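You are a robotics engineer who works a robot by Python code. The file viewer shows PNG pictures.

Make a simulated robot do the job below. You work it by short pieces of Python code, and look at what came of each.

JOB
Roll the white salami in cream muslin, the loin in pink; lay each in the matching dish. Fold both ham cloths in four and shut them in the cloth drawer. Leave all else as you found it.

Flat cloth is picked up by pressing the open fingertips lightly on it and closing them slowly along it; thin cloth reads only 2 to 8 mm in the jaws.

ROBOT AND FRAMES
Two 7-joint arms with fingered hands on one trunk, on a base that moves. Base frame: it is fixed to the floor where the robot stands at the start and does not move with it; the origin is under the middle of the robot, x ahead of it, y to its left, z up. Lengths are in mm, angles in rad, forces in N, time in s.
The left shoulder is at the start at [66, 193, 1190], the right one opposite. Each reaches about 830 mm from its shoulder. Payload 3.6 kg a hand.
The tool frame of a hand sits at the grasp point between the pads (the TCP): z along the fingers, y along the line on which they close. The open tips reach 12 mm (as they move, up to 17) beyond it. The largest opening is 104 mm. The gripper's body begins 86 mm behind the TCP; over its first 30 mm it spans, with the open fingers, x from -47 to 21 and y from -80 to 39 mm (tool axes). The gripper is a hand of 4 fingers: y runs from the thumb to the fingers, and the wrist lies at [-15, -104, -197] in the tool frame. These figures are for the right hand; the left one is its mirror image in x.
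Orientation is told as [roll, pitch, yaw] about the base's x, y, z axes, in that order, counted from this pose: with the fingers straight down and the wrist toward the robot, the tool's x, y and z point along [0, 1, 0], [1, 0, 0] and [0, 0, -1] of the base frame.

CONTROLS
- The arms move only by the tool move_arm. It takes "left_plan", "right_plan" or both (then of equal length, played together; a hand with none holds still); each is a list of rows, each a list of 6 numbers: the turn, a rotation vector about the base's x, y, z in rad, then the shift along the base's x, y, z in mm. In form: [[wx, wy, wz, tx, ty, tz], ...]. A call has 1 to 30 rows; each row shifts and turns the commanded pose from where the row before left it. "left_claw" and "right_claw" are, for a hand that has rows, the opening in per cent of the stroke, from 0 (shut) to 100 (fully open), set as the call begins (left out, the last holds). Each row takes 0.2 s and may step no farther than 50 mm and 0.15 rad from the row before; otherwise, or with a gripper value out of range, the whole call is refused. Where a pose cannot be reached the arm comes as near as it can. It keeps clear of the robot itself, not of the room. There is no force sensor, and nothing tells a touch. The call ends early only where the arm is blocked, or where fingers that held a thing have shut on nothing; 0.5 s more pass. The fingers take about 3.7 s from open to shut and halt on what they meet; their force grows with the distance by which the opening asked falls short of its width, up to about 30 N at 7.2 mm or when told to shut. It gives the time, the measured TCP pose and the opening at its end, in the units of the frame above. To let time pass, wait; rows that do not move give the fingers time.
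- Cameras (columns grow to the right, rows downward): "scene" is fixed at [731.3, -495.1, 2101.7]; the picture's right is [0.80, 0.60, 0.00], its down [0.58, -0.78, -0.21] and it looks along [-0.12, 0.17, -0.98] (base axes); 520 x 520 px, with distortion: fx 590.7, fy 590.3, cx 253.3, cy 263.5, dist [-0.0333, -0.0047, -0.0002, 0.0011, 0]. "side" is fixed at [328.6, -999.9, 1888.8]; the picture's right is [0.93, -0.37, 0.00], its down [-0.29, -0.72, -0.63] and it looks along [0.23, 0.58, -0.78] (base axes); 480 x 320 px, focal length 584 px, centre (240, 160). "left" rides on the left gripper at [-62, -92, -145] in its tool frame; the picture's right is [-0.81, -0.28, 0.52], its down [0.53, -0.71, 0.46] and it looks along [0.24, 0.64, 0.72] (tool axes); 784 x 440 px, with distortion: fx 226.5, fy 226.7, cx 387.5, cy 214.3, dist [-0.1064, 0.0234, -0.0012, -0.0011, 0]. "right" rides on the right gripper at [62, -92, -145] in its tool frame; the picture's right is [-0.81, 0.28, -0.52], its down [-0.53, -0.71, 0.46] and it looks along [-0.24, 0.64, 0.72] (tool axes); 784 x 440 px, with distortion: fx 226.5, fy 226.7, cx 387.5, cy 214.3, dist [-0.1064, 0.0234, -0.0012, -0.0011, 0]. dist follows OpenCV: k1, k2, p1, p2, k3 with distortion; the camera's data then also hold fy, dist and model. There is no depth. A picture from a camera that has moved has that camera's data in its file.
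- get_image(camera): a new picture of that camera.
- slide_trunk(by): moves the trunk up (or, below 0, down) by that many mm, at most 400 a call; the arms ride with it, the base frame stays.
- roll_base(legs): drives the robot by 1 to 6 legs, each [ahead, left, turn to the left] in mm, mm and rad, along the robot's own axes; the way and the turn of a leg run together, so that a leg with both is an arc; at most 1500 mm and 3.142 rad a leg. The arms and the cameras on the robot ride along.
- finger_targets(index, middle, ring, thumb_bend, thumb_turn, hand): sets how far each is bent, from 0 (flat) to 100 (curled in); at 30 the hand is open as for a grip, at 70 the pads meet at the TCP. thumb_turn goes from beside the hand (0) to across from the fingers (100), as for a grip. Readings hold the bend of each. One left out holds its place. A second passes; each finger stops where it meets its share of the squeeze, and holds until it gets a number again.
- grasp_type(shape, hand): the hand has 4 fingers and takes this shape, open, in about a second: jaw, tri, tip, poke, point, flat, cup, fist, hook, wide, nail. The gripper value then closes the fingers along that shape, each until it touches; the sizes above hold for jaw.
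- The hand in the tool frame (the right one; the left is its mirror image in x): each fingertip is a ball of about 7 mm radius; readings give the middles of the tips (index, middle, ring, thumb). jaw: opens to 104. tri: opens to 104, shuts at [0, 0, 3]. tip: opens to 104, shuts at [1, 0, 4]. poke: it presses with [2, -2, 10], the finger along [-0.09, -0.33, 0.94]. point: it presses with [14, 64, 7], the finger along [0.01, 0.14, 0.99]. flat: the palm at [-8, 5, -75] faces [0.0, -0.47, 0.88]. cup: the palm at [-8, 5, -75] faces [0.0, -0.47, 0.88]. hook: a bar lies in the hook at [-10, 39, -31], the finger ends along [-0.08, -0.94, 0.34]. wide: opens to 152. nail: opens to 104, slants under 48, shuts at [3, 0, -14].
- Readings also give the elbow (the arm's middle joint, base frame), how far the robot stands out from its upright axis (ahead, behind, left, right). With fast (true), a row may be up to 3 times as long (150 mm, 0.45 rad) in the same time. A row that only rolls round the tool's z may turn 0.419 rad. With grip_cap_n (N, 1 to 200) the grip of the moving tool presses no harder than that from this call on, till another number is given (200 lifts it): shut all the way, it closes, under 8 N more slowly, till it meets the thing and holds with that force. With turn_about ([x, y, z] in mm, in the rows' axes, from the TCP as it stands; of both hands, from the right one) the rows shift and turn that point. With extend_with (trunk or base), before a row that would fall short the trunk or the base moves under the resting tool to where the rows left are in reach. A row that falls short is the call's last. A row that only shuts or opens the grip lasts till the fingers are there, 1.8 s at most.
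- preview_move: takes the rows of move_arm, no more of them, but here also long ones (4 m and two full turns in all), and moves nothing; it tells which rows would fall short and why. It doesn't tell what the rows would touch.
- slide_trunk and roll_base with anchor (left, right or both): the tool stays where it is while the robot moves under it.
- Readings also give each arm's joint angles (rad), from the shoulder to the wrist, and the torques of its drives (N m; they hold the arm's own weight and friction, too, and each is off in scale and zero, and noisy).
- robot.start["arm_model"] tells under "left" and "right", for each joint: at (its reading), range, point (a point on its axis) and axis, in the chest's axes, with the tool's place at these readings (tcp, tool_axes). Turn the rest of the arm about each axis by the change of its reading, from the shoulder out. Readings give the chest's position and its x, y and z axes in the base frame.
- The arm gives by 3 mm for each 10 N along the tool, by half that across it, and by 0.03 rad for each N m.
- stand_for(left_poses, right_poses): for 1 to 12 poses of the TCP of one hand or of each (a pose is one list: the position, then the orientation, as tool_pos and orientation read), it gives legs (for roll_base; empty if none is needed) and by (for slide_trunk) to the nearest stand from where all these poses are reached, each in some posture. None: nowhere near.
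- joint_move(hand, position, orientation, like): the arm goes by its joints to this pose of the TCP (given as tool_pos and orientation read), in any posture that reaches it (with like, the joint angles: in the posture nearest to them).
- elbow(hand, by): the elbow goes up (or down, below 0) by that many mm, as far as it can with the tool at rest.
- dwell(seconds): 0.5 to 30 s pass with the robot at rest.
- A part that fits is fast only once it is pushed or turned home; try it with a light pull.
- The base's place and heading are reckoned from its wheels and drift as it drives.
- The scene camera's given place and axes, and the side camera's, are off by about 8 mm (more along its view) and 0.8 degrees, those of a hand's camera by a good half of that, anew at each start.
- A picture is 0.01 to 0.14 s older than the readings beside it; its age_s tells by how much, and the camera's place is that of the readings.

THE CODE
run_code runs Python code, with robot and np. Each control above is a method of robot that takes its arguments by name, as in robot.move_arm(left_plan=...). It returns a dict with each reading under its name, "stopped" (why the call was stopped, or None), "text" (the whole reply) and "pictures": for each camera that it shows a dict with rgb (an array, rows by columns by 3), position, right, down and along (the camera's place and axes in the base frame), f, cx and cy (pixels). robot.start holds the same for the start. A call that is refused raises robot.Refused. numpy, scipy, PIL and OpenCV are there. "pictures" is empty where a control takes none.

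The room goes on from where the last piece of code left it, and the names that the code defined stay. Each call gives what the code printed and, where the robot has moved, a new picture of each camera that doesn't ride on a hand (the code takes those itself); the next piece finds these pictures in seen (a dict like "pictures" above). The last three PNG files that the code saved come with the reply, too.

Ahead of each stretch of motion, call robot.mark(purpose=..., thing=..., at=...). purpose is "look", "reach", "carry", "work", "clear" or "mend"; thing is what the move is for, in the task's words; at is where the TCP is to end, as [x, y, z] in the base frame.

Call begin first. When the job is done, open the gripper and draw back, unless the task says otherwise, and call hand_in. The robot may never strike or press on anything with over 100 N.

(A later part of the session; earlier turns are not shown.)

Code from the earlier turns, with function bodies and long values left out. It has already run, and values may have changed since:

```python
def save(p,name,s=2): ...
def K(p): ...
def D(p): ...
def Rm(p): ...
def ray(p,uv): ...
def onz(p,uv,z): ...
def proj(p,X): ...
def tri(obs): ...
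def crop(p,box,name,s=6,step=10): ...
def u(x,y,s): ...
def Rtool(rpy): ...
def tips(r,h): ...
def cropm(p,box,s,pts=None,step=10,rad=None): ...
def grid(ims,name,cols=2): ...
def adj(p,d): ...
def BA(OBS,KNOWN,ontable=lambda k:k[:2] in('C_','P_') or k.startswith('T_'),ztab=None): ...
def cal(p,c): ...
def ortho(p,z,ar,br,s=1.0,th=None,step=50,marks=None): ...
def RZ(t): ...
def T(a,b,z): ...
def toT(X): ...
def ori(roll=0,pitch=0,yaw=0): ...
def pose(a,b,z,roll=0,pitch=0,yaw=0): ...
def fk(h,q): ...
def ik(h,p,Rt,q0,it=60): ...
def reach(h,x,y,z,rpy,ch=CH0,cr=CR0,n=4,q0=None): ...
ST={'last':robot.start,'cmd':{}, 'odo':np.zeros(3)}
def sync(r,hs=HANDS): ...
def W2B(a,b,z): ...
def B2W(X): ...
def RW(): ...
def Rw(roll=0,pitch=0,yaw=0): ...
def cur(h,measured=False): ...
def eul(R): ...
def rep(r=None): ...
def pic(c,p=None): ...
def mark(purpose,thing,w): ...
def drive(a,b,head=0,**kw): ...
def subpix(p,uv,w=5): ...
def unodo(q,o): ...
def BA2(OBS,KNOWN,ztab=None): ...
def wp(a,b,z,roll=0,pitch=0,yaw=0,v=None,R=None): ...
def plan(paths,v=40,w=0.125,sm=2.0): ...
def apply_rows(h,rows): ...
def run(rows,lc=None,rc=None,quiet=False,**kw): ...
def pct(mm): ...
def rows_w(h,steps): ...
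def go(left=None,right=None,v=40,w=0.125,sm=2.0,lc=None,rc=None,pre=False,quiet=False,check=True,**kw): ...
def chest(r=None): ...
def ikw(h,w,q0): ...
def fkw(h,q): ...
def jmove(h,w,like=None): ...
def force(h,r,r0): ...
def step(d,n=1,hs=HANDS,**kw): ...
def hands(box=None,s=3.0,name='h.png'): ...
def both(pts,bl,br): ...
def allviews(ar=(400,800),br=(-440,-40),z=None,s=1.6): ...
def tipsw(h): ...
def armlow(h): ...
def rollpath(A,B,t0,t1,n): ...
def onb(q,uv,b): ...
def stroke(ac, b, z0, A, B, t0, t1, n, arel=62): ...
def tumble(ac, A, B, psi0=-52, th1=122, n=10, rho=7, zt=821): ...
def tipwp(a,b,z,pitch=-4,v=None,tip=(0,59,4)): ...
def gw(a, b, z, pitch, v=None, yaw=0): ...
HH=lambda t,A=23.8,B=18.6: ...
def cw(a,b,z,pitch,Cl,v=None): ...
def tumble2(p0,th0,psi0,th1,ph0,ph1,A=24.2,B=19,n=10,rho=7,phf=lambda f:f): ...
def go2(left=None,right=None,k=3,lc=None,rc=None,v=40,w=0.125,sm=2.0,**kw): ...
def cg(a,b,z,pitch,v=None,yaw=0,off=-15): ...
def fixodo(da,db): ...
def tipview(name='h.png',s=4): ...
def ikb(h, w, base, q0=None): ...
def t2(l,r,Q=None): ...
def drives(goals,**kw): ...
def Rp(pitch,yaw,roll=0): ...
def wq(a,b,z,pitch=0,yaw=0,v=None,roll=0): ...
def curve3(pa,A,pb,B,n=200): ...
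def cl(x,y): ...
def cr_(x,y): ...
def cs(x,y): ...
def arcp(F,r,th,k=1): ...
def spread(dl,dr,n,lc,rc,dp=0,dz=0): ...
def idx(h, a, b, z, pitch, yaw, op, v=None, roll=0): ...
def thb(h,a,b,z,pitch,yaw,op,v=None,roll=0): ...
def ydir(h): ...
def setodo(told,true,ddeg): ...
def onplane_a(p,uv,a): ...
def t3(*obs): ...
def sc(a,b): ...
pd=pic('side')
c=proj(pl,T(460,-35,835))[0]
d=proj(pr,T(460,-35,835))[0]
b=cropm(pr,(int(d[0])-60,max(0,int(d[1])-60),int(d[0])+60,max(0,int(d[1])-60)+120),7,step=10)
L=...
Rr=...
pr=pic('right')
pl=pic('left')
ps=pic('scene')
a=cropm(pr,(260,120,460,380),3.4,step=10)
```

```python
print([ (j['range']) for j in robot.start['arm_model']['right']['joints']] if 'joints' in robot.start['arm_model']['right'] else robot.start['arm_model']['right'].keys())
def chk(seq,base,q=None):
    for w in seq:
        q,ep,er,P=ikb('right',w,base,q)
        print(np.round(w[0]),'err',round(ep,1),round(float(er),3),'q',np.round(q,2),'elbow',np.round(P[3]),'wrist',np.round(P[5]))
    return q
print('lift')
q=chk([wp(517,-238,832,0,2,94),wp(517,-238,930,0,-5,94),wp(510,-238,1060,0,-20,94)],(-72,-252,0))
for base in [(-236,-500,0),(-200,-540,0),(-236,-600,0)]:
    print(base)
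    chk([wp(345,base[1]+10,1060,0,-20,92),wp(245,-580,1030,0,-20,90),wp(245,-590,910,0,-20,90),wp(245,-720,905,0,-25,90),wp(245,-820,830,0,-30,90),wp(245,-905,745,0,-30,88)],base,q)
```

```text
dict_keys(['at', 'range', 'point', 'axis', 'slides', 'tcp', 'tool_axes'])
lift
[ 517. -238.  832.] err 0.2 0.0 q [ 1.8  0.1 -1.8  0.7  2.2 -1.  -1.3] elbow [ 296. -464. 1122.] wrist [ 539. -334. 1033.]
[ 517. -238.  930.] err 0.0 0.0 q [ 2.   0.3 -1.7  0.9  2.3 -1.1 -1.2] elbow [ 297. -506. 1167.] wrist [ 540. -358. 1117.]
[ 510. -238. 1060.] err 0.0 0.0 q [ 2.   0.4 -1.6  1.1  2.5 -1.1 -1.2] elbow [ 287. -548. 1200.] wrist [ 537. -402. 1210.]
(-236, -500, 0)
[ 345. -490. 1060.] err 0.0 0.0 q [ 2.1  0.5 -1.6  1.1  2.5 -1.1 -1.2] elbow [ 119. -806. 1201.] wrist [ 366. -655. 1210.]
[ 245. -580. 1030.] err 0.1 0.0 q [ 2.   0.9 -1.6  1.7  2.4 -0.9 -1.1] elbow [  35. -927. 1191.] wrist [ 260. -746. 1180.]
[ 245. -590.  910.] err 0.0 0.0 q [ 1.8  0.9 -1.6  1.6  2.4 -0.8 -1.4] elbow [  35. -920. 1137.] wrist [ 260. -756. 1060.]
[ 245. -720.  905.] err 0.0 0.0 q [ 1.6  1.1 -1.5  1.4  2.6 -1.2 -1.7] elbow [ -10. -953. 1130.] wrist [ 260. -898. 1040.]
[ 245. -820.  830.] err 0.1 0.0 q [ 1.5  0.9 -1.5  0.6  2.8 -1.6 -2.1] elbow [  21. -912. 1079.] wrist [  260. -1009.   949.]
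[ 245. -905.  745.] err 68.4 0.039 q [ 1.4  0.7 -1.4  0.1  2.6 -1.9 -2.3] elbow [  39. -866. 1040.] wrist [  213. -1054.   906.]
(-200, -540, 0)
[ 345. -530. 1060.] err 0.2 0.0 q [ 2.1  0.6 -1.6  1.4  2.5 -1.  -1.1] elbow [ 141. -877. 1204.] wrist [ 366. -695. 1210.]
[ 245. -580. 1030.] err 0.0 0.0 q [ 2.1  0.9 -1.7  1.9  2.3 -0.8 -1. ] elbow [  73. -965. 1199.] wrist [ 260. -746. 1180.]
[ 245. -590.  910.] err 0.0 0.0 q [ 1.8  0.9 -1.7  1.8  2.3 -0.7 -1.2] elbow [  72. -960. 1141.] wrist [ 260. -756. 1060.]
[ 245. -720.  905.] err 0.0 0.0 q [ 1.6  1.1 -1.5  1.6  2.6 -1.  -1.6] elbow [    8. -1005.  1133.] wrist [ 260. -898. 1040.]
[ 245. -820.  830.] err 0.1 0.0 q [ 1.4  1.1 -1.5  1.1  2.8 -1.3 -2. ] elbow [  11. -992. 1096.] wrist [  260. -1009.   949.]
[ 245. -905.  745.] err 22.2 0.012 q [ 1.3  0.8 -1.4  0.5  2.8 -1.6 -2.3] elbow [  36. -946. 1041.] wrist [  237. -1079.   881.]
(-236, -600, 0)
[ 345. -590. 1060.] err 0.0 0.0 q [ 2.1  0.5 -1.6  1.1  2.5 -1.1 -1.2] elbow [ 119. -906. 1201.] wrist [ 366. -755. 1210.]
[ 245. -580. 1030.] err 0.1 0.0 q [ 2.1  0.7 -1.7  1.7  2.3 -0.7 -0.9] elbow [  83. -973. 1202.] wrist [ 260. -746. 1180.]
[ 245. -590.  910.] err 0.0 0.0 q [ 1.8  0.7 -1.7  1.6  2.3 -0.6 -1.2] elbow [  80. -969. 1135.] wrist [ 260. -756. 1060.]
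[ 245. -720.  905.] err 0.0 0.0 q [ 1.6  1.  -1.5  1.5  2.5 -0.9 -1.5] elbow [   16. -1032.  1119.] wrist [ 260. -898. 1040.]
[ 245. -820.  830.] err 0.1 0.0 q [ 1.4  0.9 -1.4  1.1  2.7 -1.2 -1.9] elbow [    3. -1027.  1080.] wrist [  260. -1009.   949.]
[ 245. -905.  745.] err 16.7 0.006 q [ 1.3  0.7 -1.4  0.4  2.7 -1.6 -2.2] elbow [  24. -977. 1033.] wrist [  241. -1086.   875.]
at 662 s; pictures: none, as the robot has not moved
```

```python
for base in [(-185,-620,0),(-170,-600,0)]:
    print(base)
    chk([wp(397,base[1]+10,1060,0,-20,92),wp(245,-590,1030,0,-20,90),wp(245,-590,910,0,-20,90),wp(245,-720,905,0,-25,90),wp(245,-820,830,0,-30,90),wp(245,-905,745,0,-30,88),wp(245,-930,730,0,-30,88)],base,q)
print({k:v for k,v in ST['last'].items() if 'stand' in k or 'out' in k})
mark('reach','green ham cloth (middle of the strip, for the second fold)',(517,-238,832))
L=[thb('left',452,-160,865,-28,-8,42,v=20), wp(450,-60,900,0,-28,-8), wp(430,20,915,0,-28,-8)]
Rr=[wp(503,-365,878,0,9,82), wp(512,-290,878,0,5,90), wp(517,-238,868,0,2,94)]
go(left=L,right=Rr,rc=66,v=35)
print(ST['last']['right_fingertips'])
pr=pic('right'); pl=pic('left'); ps=pic('scene'); pd=pic('side')
grid([ortho(ps,822,(330,700),(-560,100),2,step=50,marks=[(517,-238)]),ortho(pd,822,(330,700),(-560,100),2,step=50)],'g87.png',1)
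save(pr,'r87.png',2)
```

```text
(-185, -620, 0)
[ 397. -610. 1060.] err 0.0 0.0 q [ 2.1  0.5 -1.6  1.1  2.5 -1.1 -1.2] elbow [ 170. -925. 1201.] wrist [ 418. -775. 1210.]
[ 245. -590. 1030.] err 0.0 0.0 q [ 2.1  0.8 -1.8  1.9  2.2 -0.6 -0.8] elbow [  122. -1008.  1215.] wrist [ 260. -756. 1180.]
[ 245. -590.  910.] err 0.0 0.0 q [ 1.9  0.7 -1.8  1.9  2.2 -0.5 -1. ] elbow [ 127. -997. 1147.] wrist [ 260. -756. 1060.]
[ 245. -720.  905.] err 0.0 0.0 q [ 1.6  1.1 -1.6  1.8  2.5 -0.8 -1.5] elbow [   43. -1070.  1124.] wrist [ 260. -898. 1040.]
[ 245. -820.  830.] err 0.0 0.0 q [ 1.4  1.1 -1.5  1.4  2.7 -1.1 -1.9] elbow [   17. -1075.  1092.] wrist [  260. -1009.   949.]
[ 245. -905.  745.] err 0.1 0.0 q [ 1.2  0.9 -1.4  0.8  2.8 -1.4 -2.2] elbow [   34. -1041.  1045.] wrist [  253. -1094.   864.]
[ 245. -930.  730.] err 0.1 0.0 q [ 1.2  0.8 -1.4  0.5  2.8 -1.5 -2.3] elbow [   51. -1016.  1027.] wrist [  253. -1119.   849.]
(-170, -600, 0)
[ 397. -590. 1060.] err 0.0 0.0 q [ 2.1  0.5 -1.6  1.2  2.5 -1.  -1.1] elbow [ 179. -919. 1202.] wrist [ 418. -755. 1210.]
[ 245. -590. 1030.] err 0.0 0.0 q [ 2.1  0.8 -1.8  2.   2.2 -0.6 -0.8] elbow [  121. -1007.  1214.] wrist [ 260. -756. 1180.]
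[ 245. -590.  910.] err 0.0 0.0 q [ 1.9  0.8 -1.8  1.9  2.2 -0.5 -1. ] elbow [ 127. -997. 1149.] wrist [ 260. -756. 1060.]
[ 245. -720.  905.] err 0.0 0.0 q [ 1.6  1.1 -1.6  1.8  2.5 -0.8 -1.5] elbow [   40. -1063.  1130.] wrist [ 260. -898. 1040.]
[ 245. -820.  830.] err 0.0 0.0 q [ 1.4  1.1 -1.5  1.4  2.7 -1.1 -2. ] elbow [   20. -1064.  1100.] wrist [  260. -1009.   949.]
[ 245. -905.  745.] err 0.2 0.0 q [ 1.2  0.9 -1.5  0.8  2.8 -1.4 -2.3] elbow [   41. -1029.  1050.] wrist [  253. -1094.   864.]
[ 245. -930.  730.] err 0.1 0.0 q [ 1.2  0.8 -1.5  0.5  2.8 -1.6 -2.4] elbow [   60. -1002.  1029.] wrist [  253. -1119.   849.]
{"right joints allow a turn about the tool's z of": [0.524, -0.698], 'stands out': [630.0, 260.0, 320.0, 410.0]}
left [430.5  20.9 914. ] [  0.  -28.3  -8.2] err [ 0.5  0.9 -1. ] [-0.  -0.3 -0.2] open 42.7 bend [53.0, 53.0, 53.0, 55.0, 100.0] elbow [-15. 161. 971.]
right [ 516.2 -238.2  866.6] [ 0.2  1.9 93.9] err [-0.8 -0.2 -1.4] [ 0.1  0.2 -0.1] open 70.2 bend [43.0, 44.0, 44.0, 43.0, 99.0] elbow [ 297. -477. 1141.]
t 664.4 base [ -71.6 -252.2] -0.3 chest [ -27.  -252.8 1201.3] tilt 24.4
[[5.4, 41.3, 4.1], [-10.5, 40.8, 4.2], [-26.2, 42.9, 0.1], [-0.6, -41.3, 3.1]]
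at 664 s; pictures: scene, side, g87.png, r87.png
```

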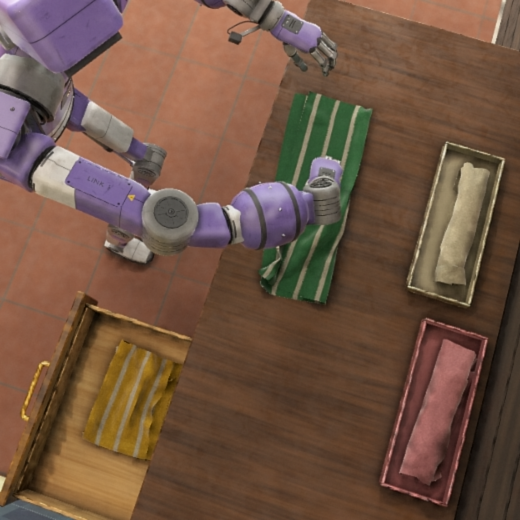

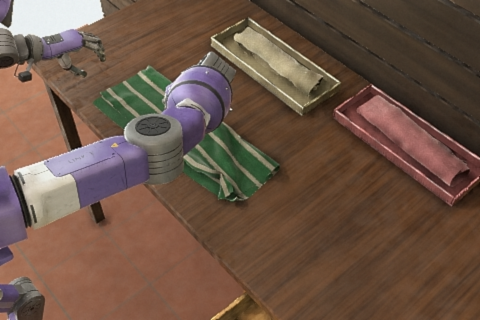

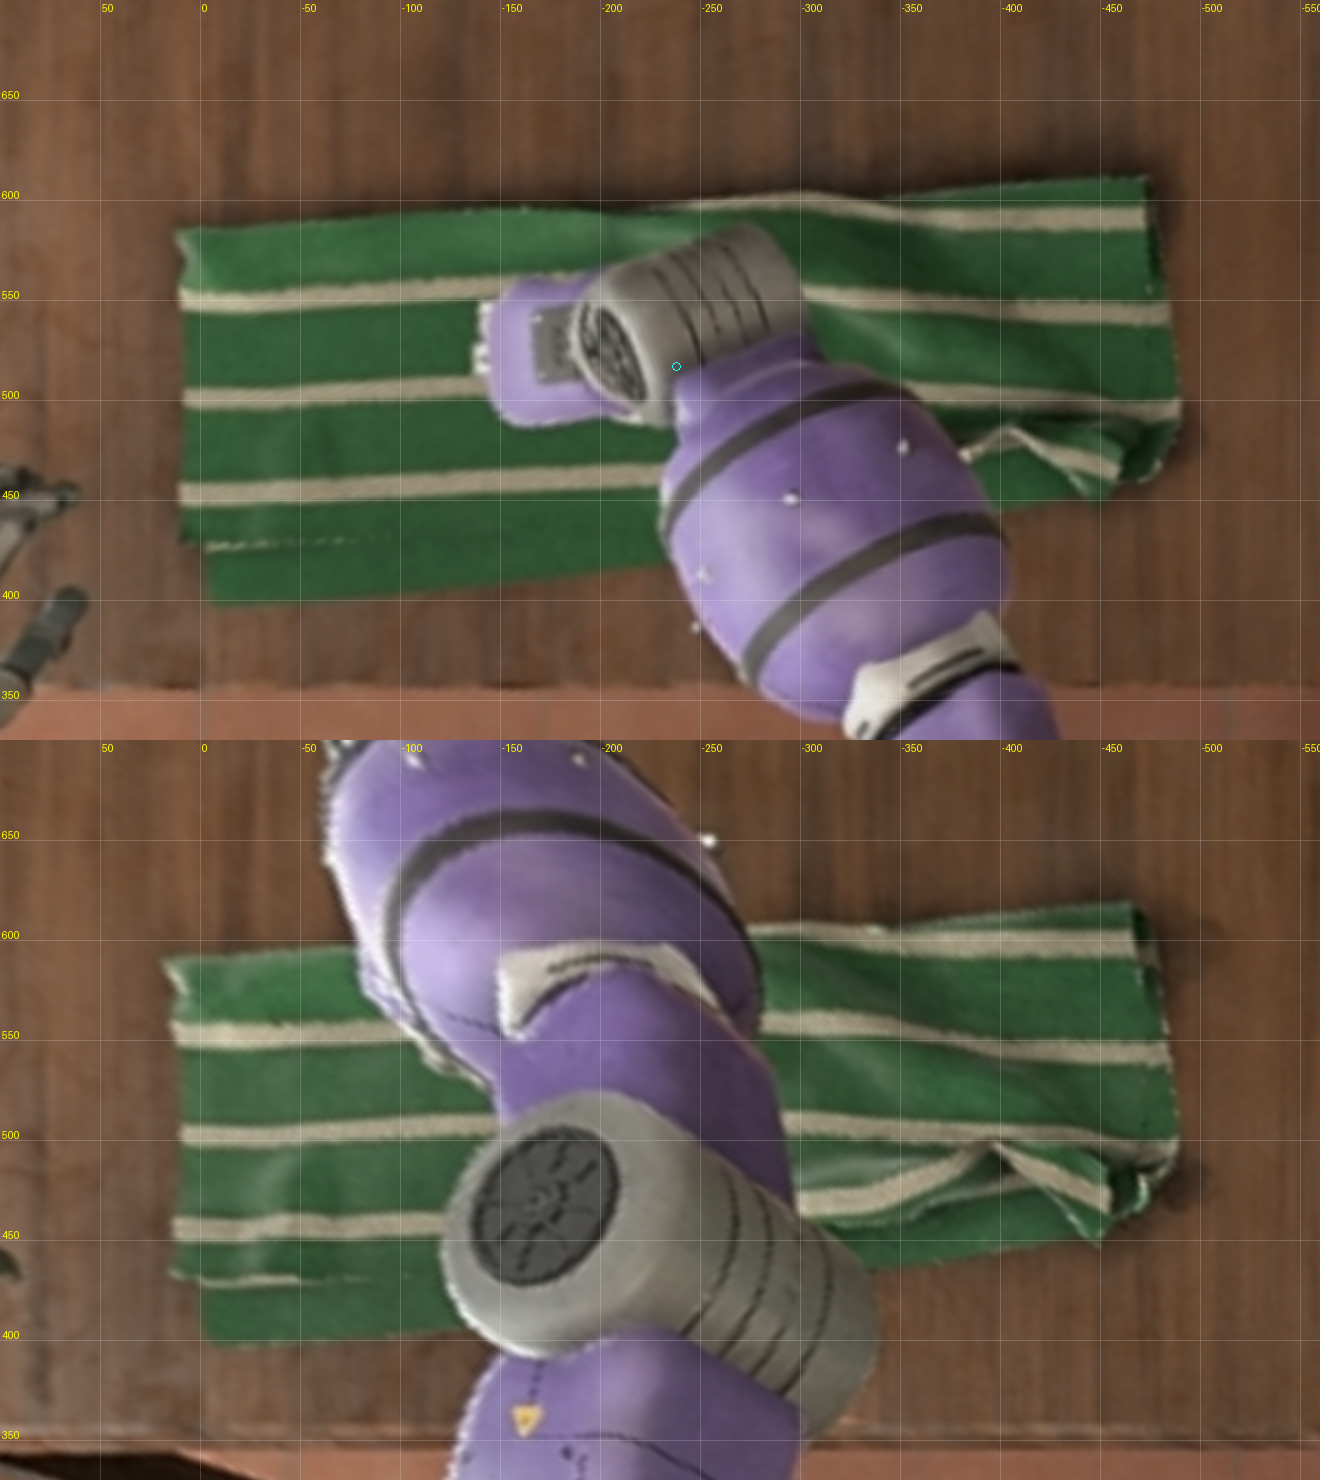

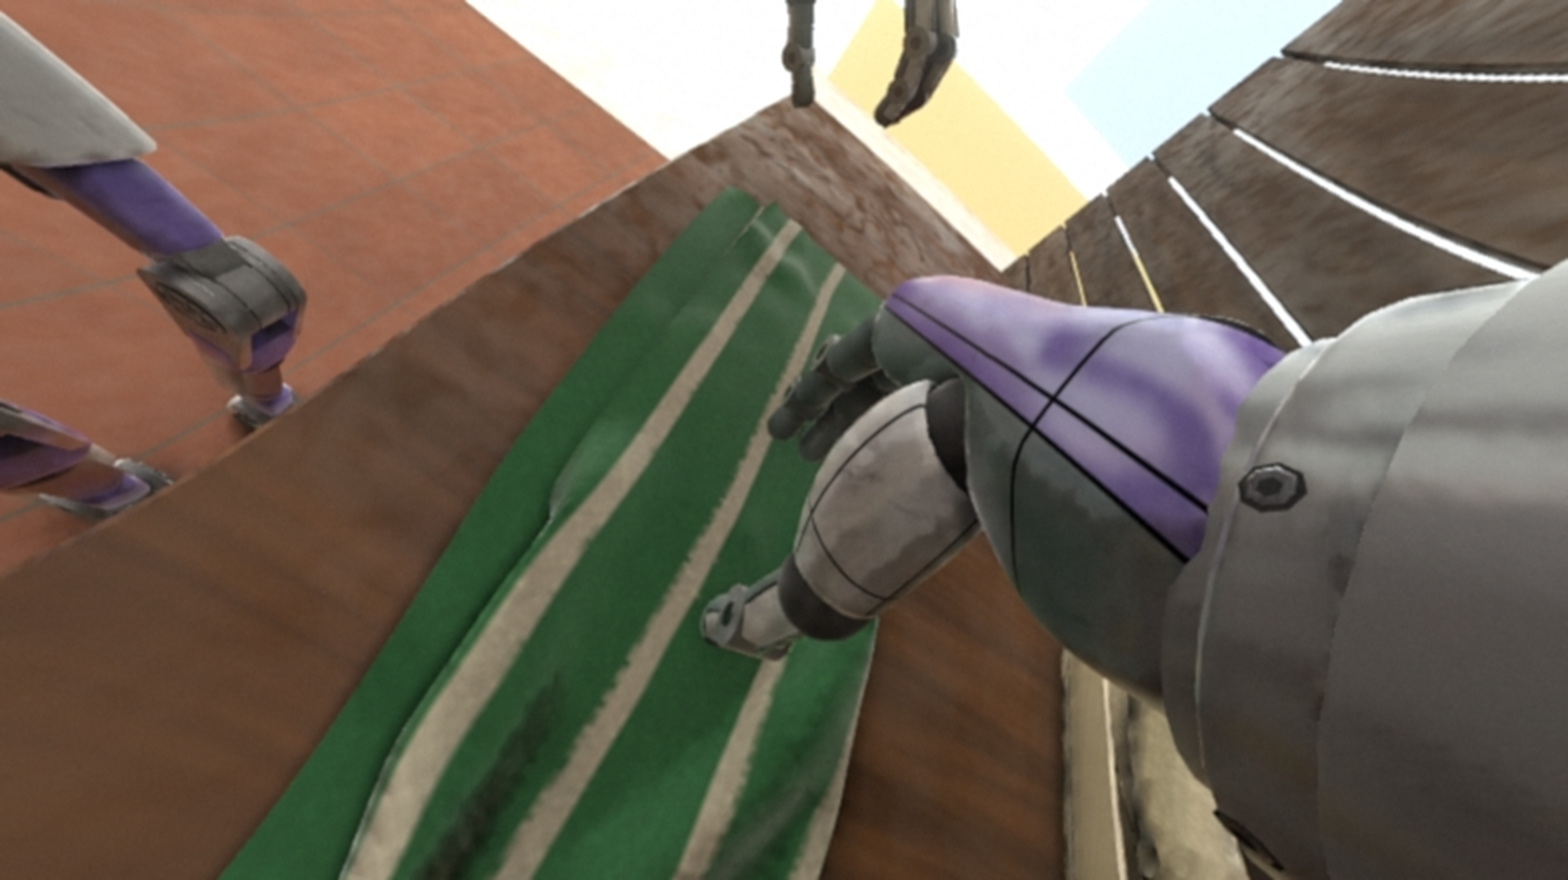

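```python
go(right=[wp(516,-238,831.2,0,1,94,v=12)])
run({'right':rows_w('right',[[0,0,0]]*12)},rc=0)
pr=pic('right'); pl=pic('left'); ps=pic('scene'); pd=pic('side')
a=cropm(pr,(250,130,480,400),3.3,step=20)
d=proj(pl,T(510,-238,840))[0]; print(d)
b=cropm(pl,(int(d[0])-100,max(0,int(d[1])-100),int(d[0])+100,max(0,int(d[1])-100)+200),4.4,step=20)
grid([a,b],'z88.png',2)
grid([ortho(ps,822,(330,700),(-560,100),2,step=50)],'g88.png',1)
```

```text
left [430.2  21.3 914.6] [  0.  -28.3  -8.2] err [ 0.2  1.3 -0.4] [-0.  -0.3 -0.2] open 42.7 bend [53.0, 53.0, 53.0, 55.0, 100.0] elbow [-15. 161. 971.]
right [ 515.4 -237.8  832.4] [-0.1  0.4 93.9] err [-0.6  0.2  1.2] [ 0.6 -0.1 -0.1] open 69.9 bend [43.0, 44.0, 44.0, 43.0, 99.0] elbow [ 293. -468. 1116.]
t 665.9 base [ -71.7 -252.2] -0.3 chest [ -27.5 -252.7 1201.4] tilt 24.3
left [430.1  21.3 914.6] [  0.  -28.3  -8.2] err [ 0.1  1.3 -0.4] [-0.  -0.3 -0.2] open 42.7 bend [53.0, 53.0, 53.0, 55.0, 100.0] elbow [-15. 161. 971.]
right [ 515.5 -238.1  833.2] [ 0.   0.7 93.9] err [-0.5 -0.1  2. ] [ 0.3  0.  -0.1] open 0.0 bend [69.0, 71.0, 72.0, 68.0, 100.0] elbow [ 293. -468. 1117.]
t 671.5 base [ -71.6 -252.2] -0.3 chest [ -27.5 -252.7 1201.3] tilt 24.3
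[586.9 138.3]
at 672 s; pictures: scene, side, z88.png, g88.png
```

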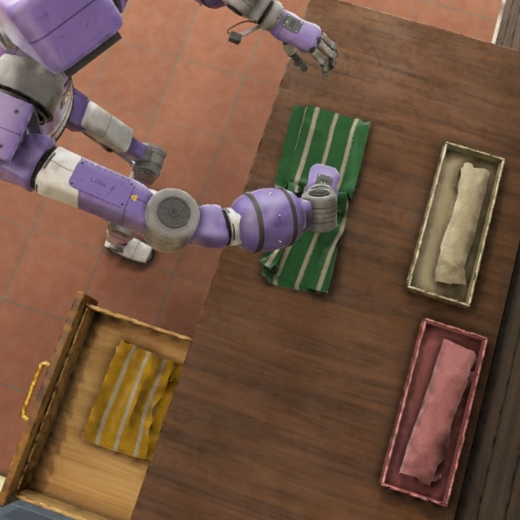

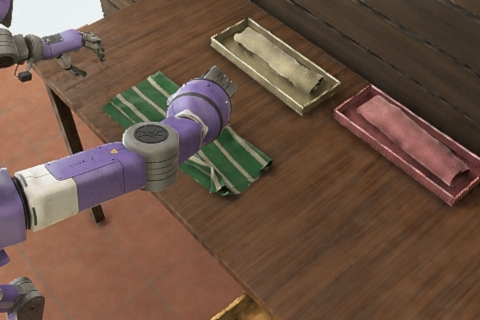

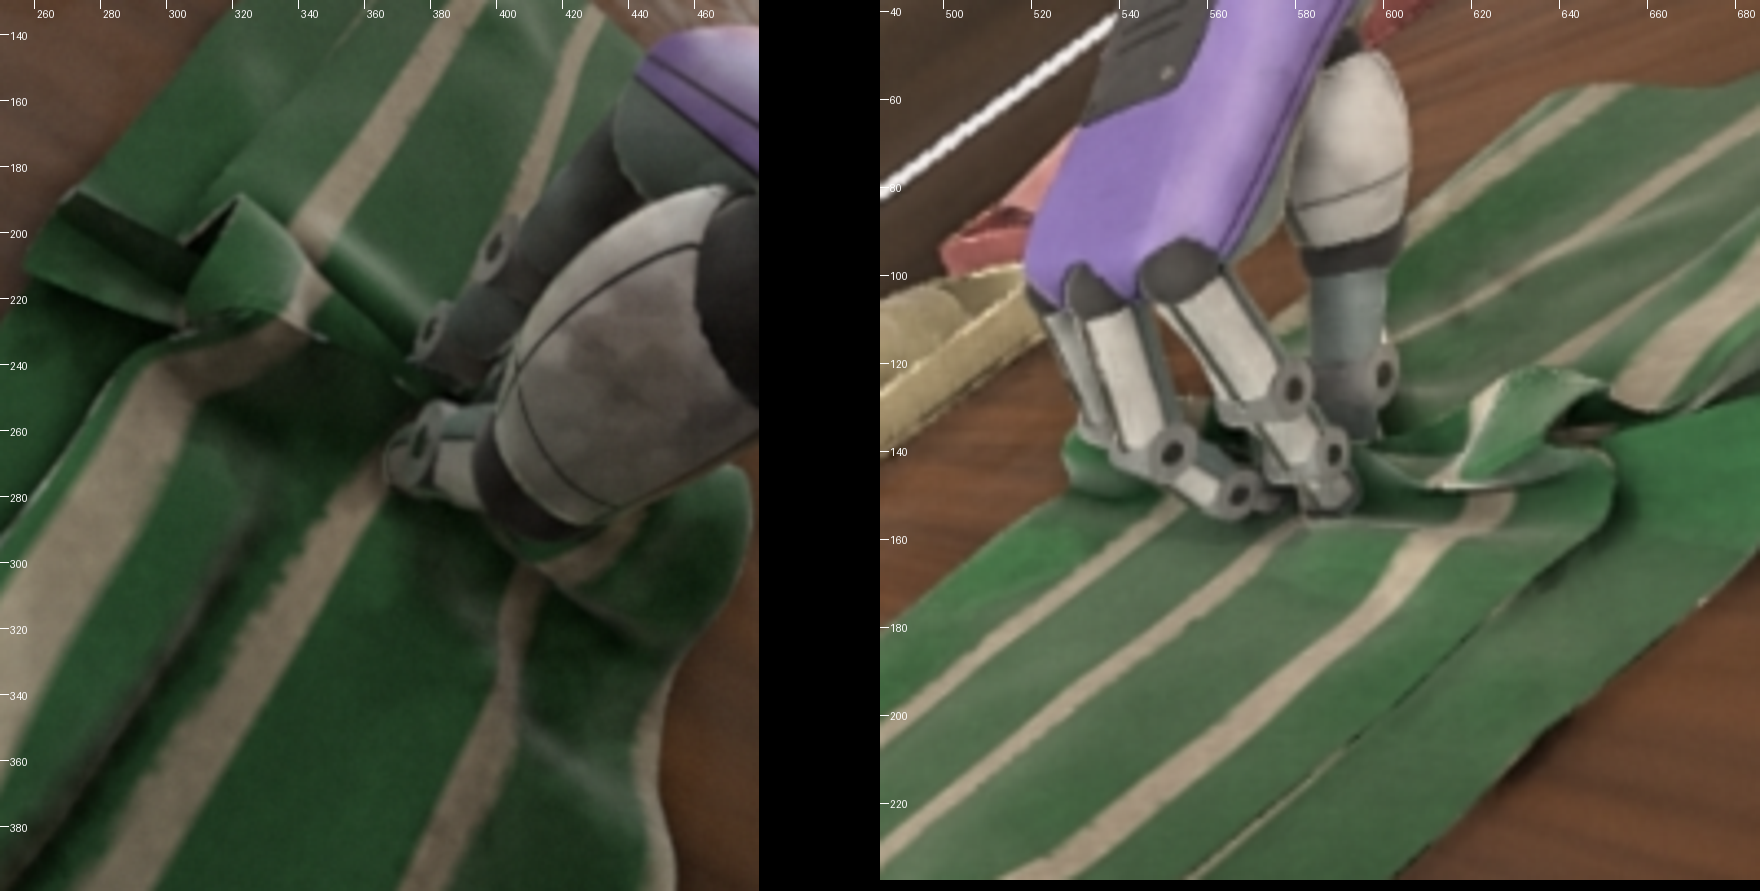

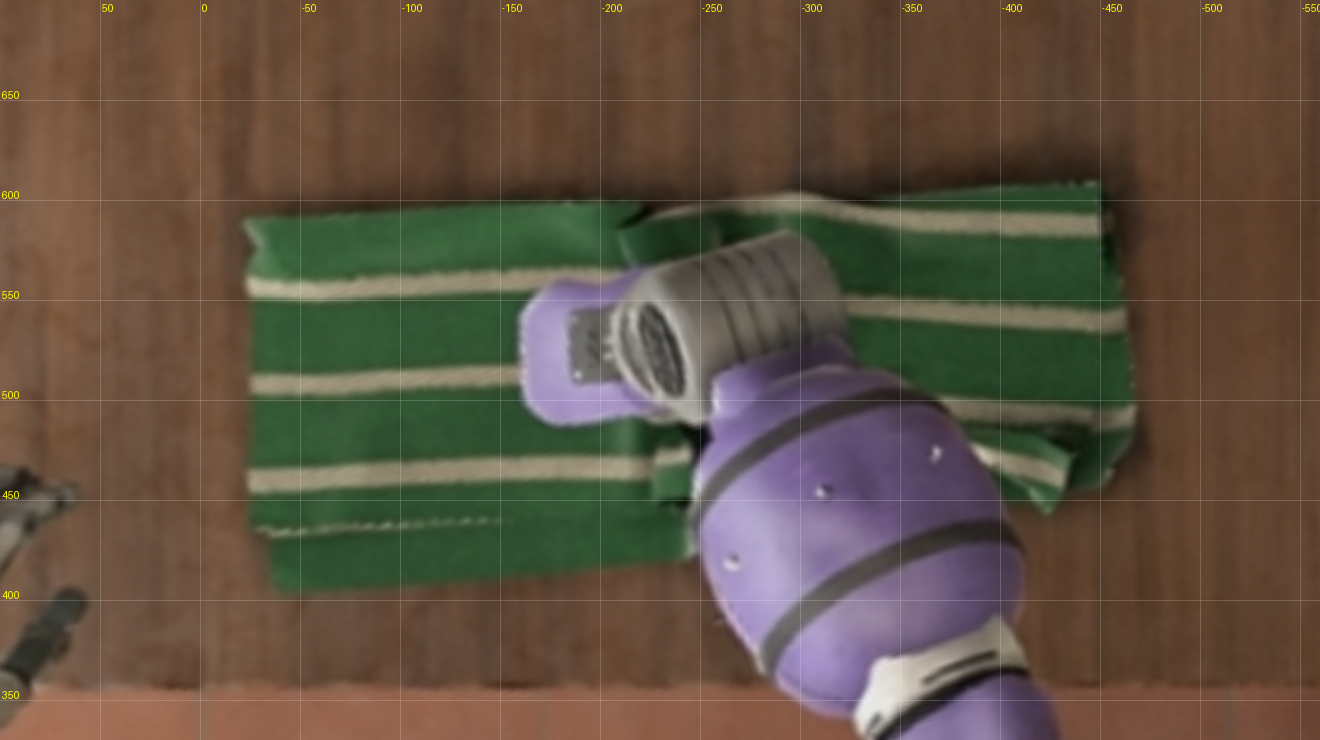

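```python
mark('work','green ham cloth (second fold: lift at the middle)',(510,-238,1070))
go(right=[wp(516,-239,850,0,0,94,v=8),wp(516,-241,915,0,-4,94,v=18)])
pr=pic('right'); pl=pic('left'); ps=pic('scene'); pd=pic('side')
a=cropm(pr,(200,120,520,440),2.8,step=20)
d=proj(pl,T(510,-238,870))[0]; print(d)
b=cropm(pl,(470,30,770,330),3,step=20)
grid([a,b],'z89.png',2)
```

```text
left [430.5  21.3 914.1] [  0.  -28.3  -8.2] err [ 0.5  1.3 -0.9] [-0.  -0.3 -0.2] open 42.7 bend [53.0, 53.0, 53.0, 55.0, 100.0] elbow [-15. 161. 971.]
right [ 514.6 -241.3  913.8] [ 0.2 -4.1 93.9] err [-1.4 -0.3 -1.2] [ 0.1  0.2 -0.1] open 0.0 bend [69.0, 71.0, 72.0, 68.0, 100.0] elbow [ 296. -505. 1159.]
t 673.5 base [ -71.6 -252.2] -0.3 chest [ -27.  -252.5 1201.3] tilt 24.4
[579.8 115.9]
at 674 s; pictures: scene, side, z89.png
```

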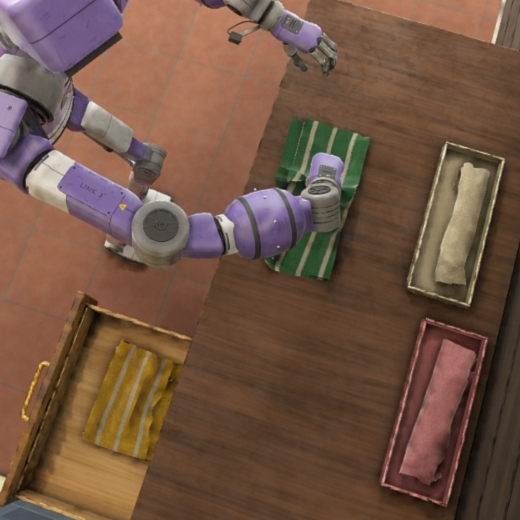

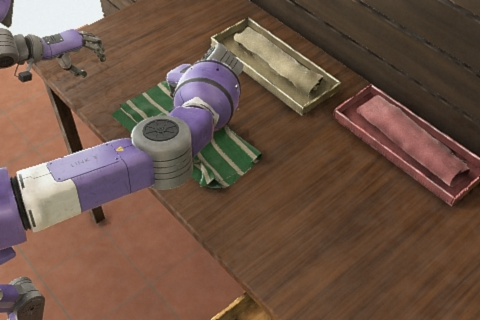

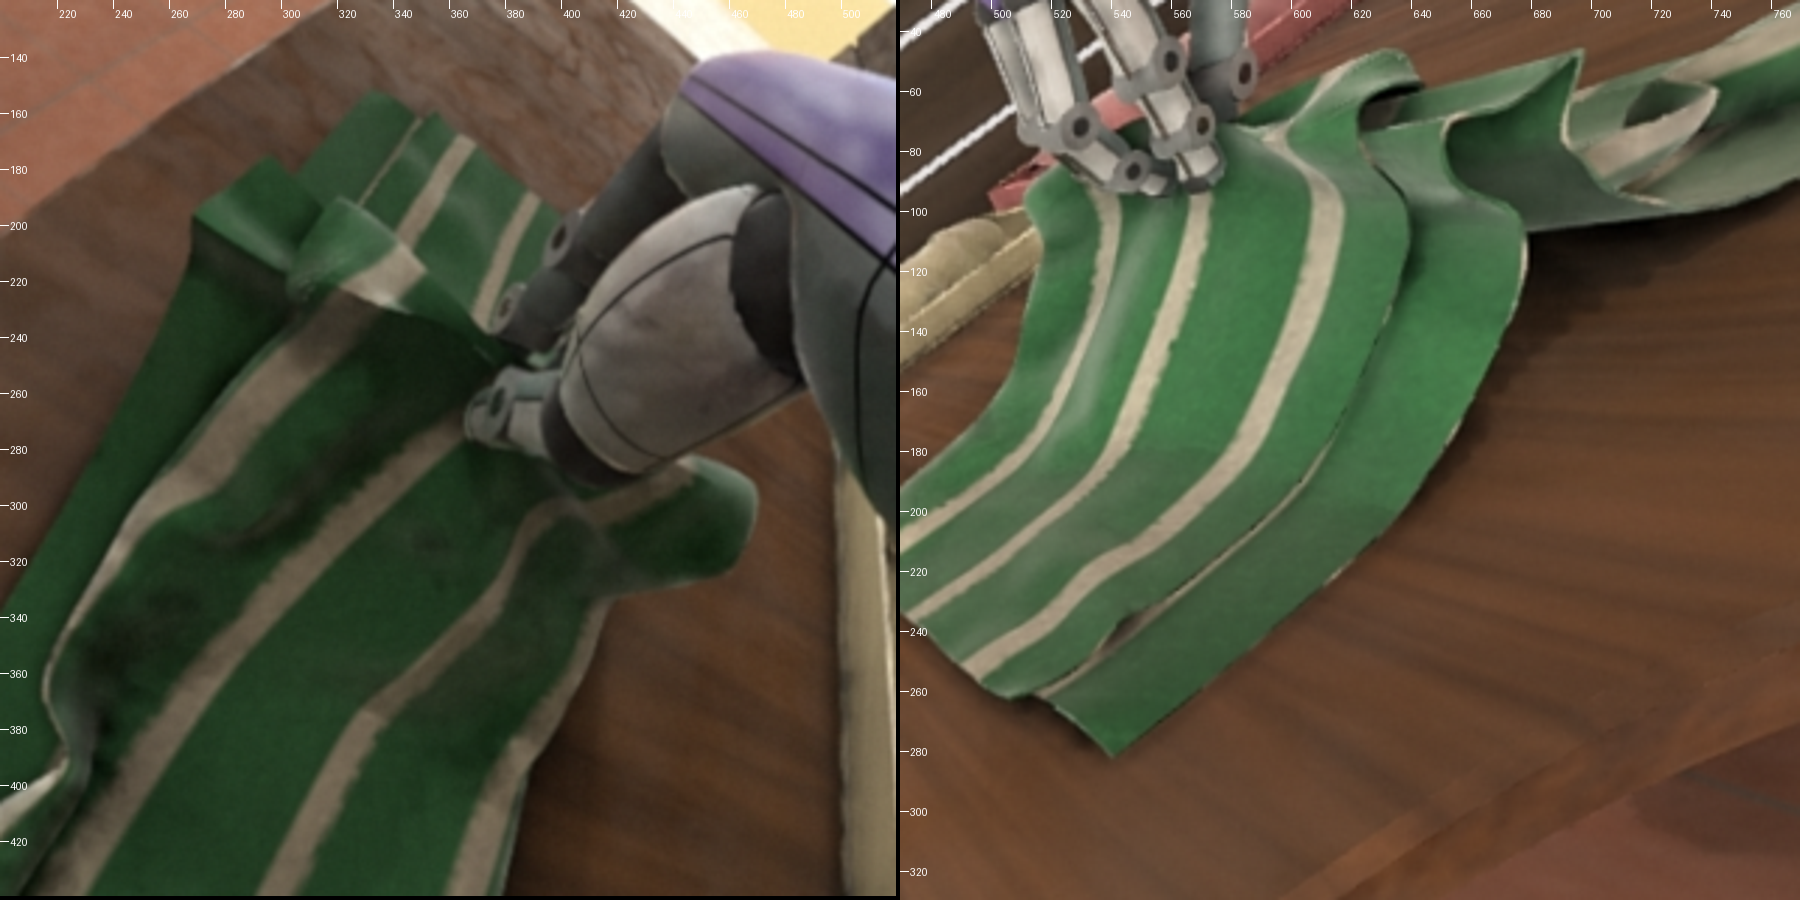

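```python
go(right=[wp(514,-244,1000,0,-7,94,v=25),wp(510,-246,1072,0,-12,94,v=18)])
pr=pic('right'); pl=pic('left'); ps=pic('scene'); pd=pic('side')
a=cropm(pr,(200,120,520,440),2.8,step=20)
b=cropm(pl,(450,0,750,300),3,step=20)
grid([a,b],'z90.png',2)
grid([cropm(ps,(230,110,400,300),4.5,step=20),cropm(pd,(110,0,300,200),4.3,step=20)],'z90b.png',2)
```

```text
left [430.4  21.3 914.1] [  0.  -28.3  -8.2] err [ 0.4  1.3 -0.9] [-0.  -0.3 -0.2] open 42.7 bend [53.0, 53.0, 53.0, 55.0, 100.0] elbow [-15. 161. 971.]
right [ 508.5 -246.4 1070.9] [  0.1 -12.1  93.8] err [-1.5 -0.4 -1.1] [ 0.1  0.1 -0.2] open 0.0 bend [69.0, 71.0, 72.0, 68.0, 100.0] elbow [ 287. -540. 1224.]
t 676.0 base [ -71.7 -252.2] -0.3 chest [ -27.3 -252.7 1201.9] tilt 24.3
at 677 s; pictures: scene, side, z90.png, z90b.png
```

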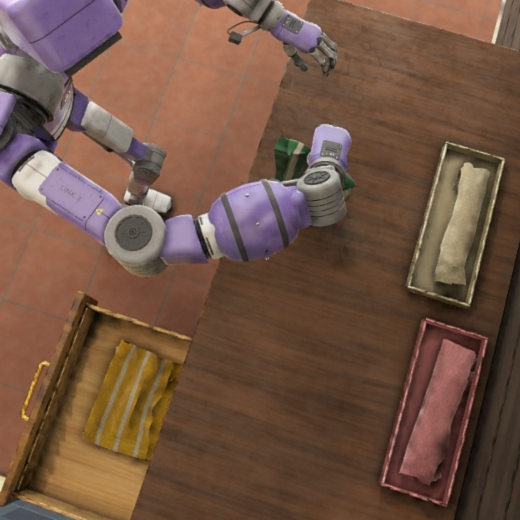

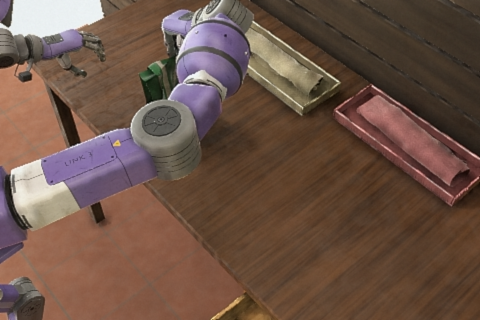

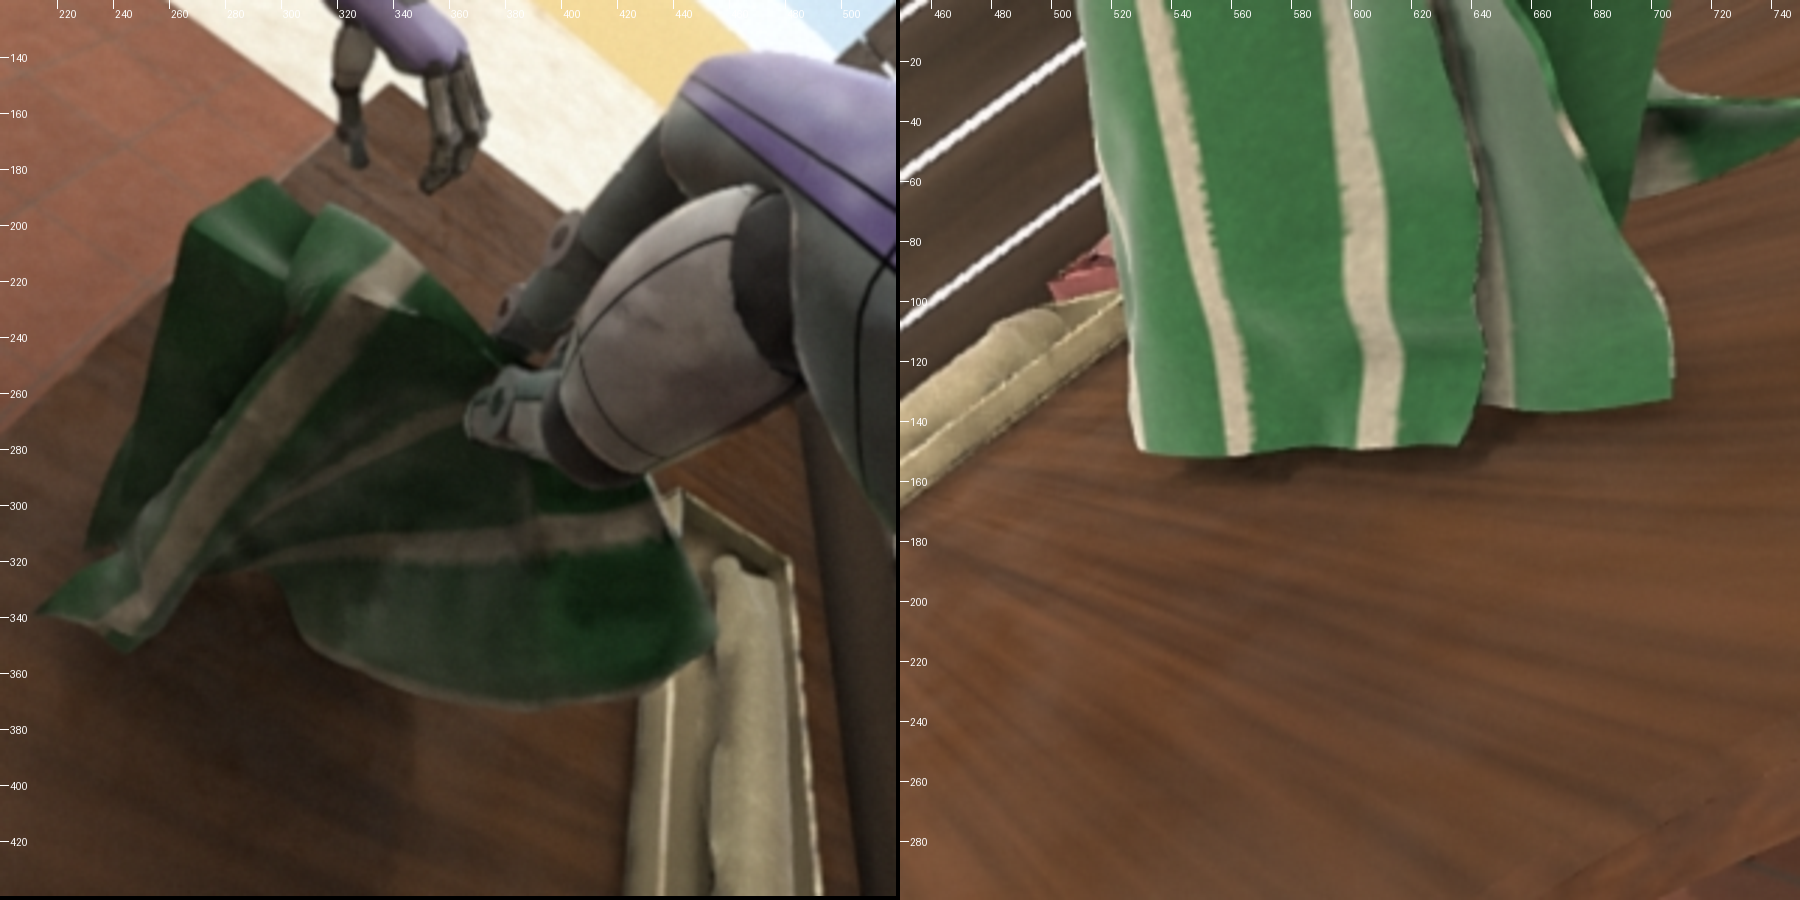

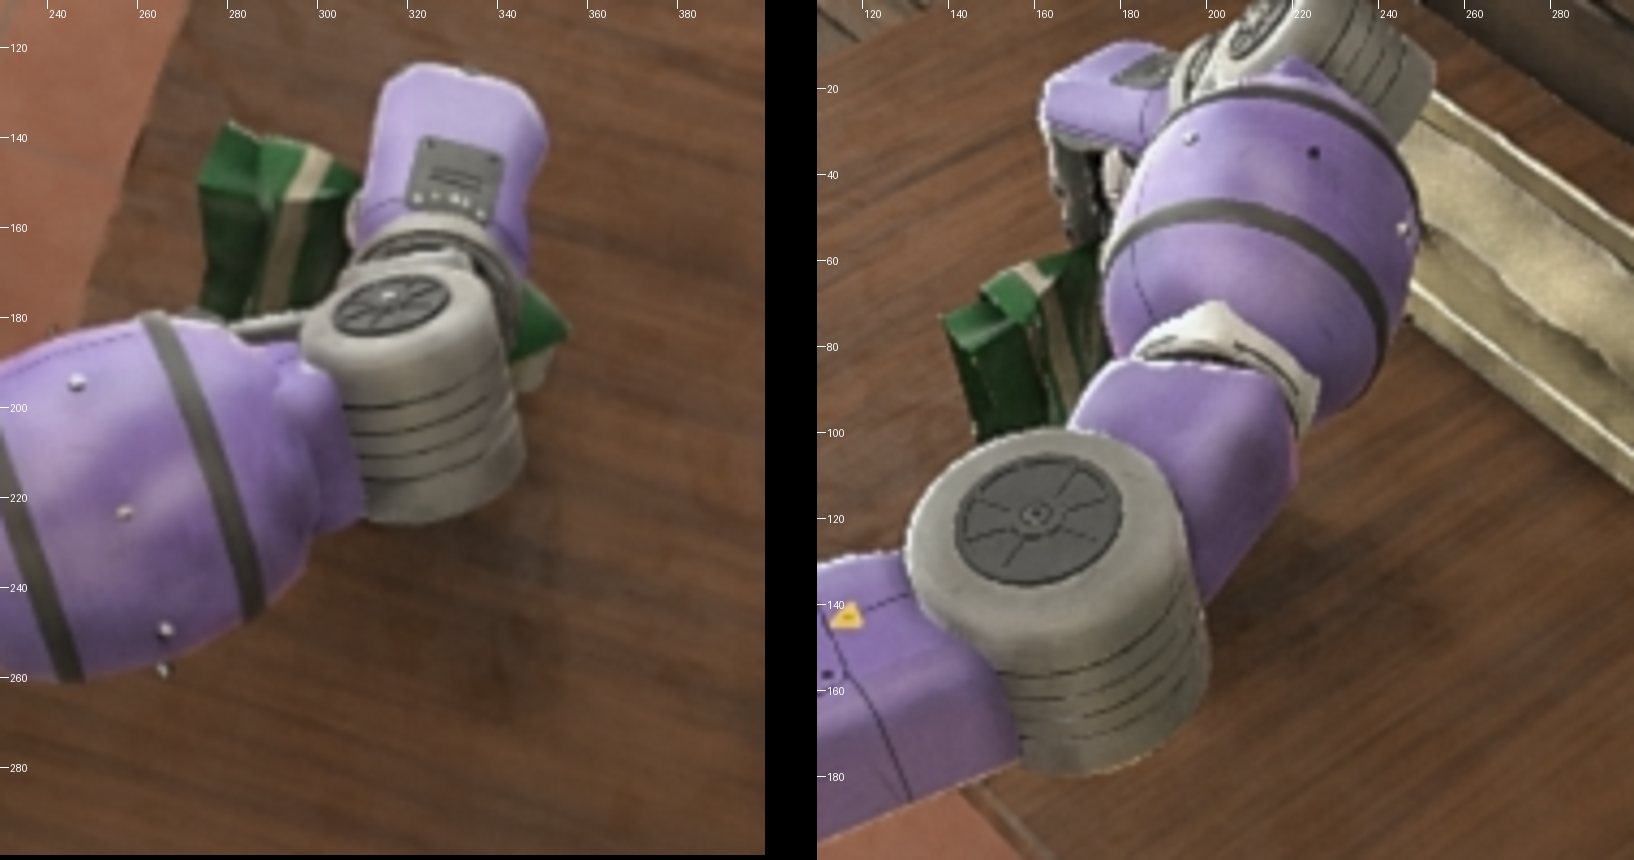

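```python
save(pl,'l91.png',2); save(pr,'r91.png',2)
print('G4',t3((pr,(214,338)),(pl,(755,37))))
print('hem crest',t3((pr,(293,183)),(ps,(281,137)),(pd,(139,73))))
print('far crest',t3((pr,(454,345)),(ps,(355.5,182))))
def onb(p,uv,b):
    o,d=ray(p,uv); o=toT(o); d=toT(d); return np.round(o+d*(b-o[1])/d[1])
for uv in [(707,132),(636,147),(530,150)]:
    print(uv,[onb(pl,uv,b) for b in (-215,-235)])
```

```text
G4 (array([ 432.8, -300.3,  879.3]), array([1.1, 1.1]))
hem crest (array([ 423.4, -233.2, 1064. ]), array([1. , 1.4, 0.9]))
far crest (array([ 585.4, -278.1, 1064.1]), array([0., 0.]))
(707, 132) [array([ 397., -215.,  862.]), array([ 410., -235.,  848.])]
(636, 147) [array([ 439., -215.,  849.]), array([ 456., -235.,  833.])]
(530, 150) [array([ 590., -215.,  831.]), array([ 623., -235.,  814.])]
at 677 s; pictures: l91.png, r91.png
```

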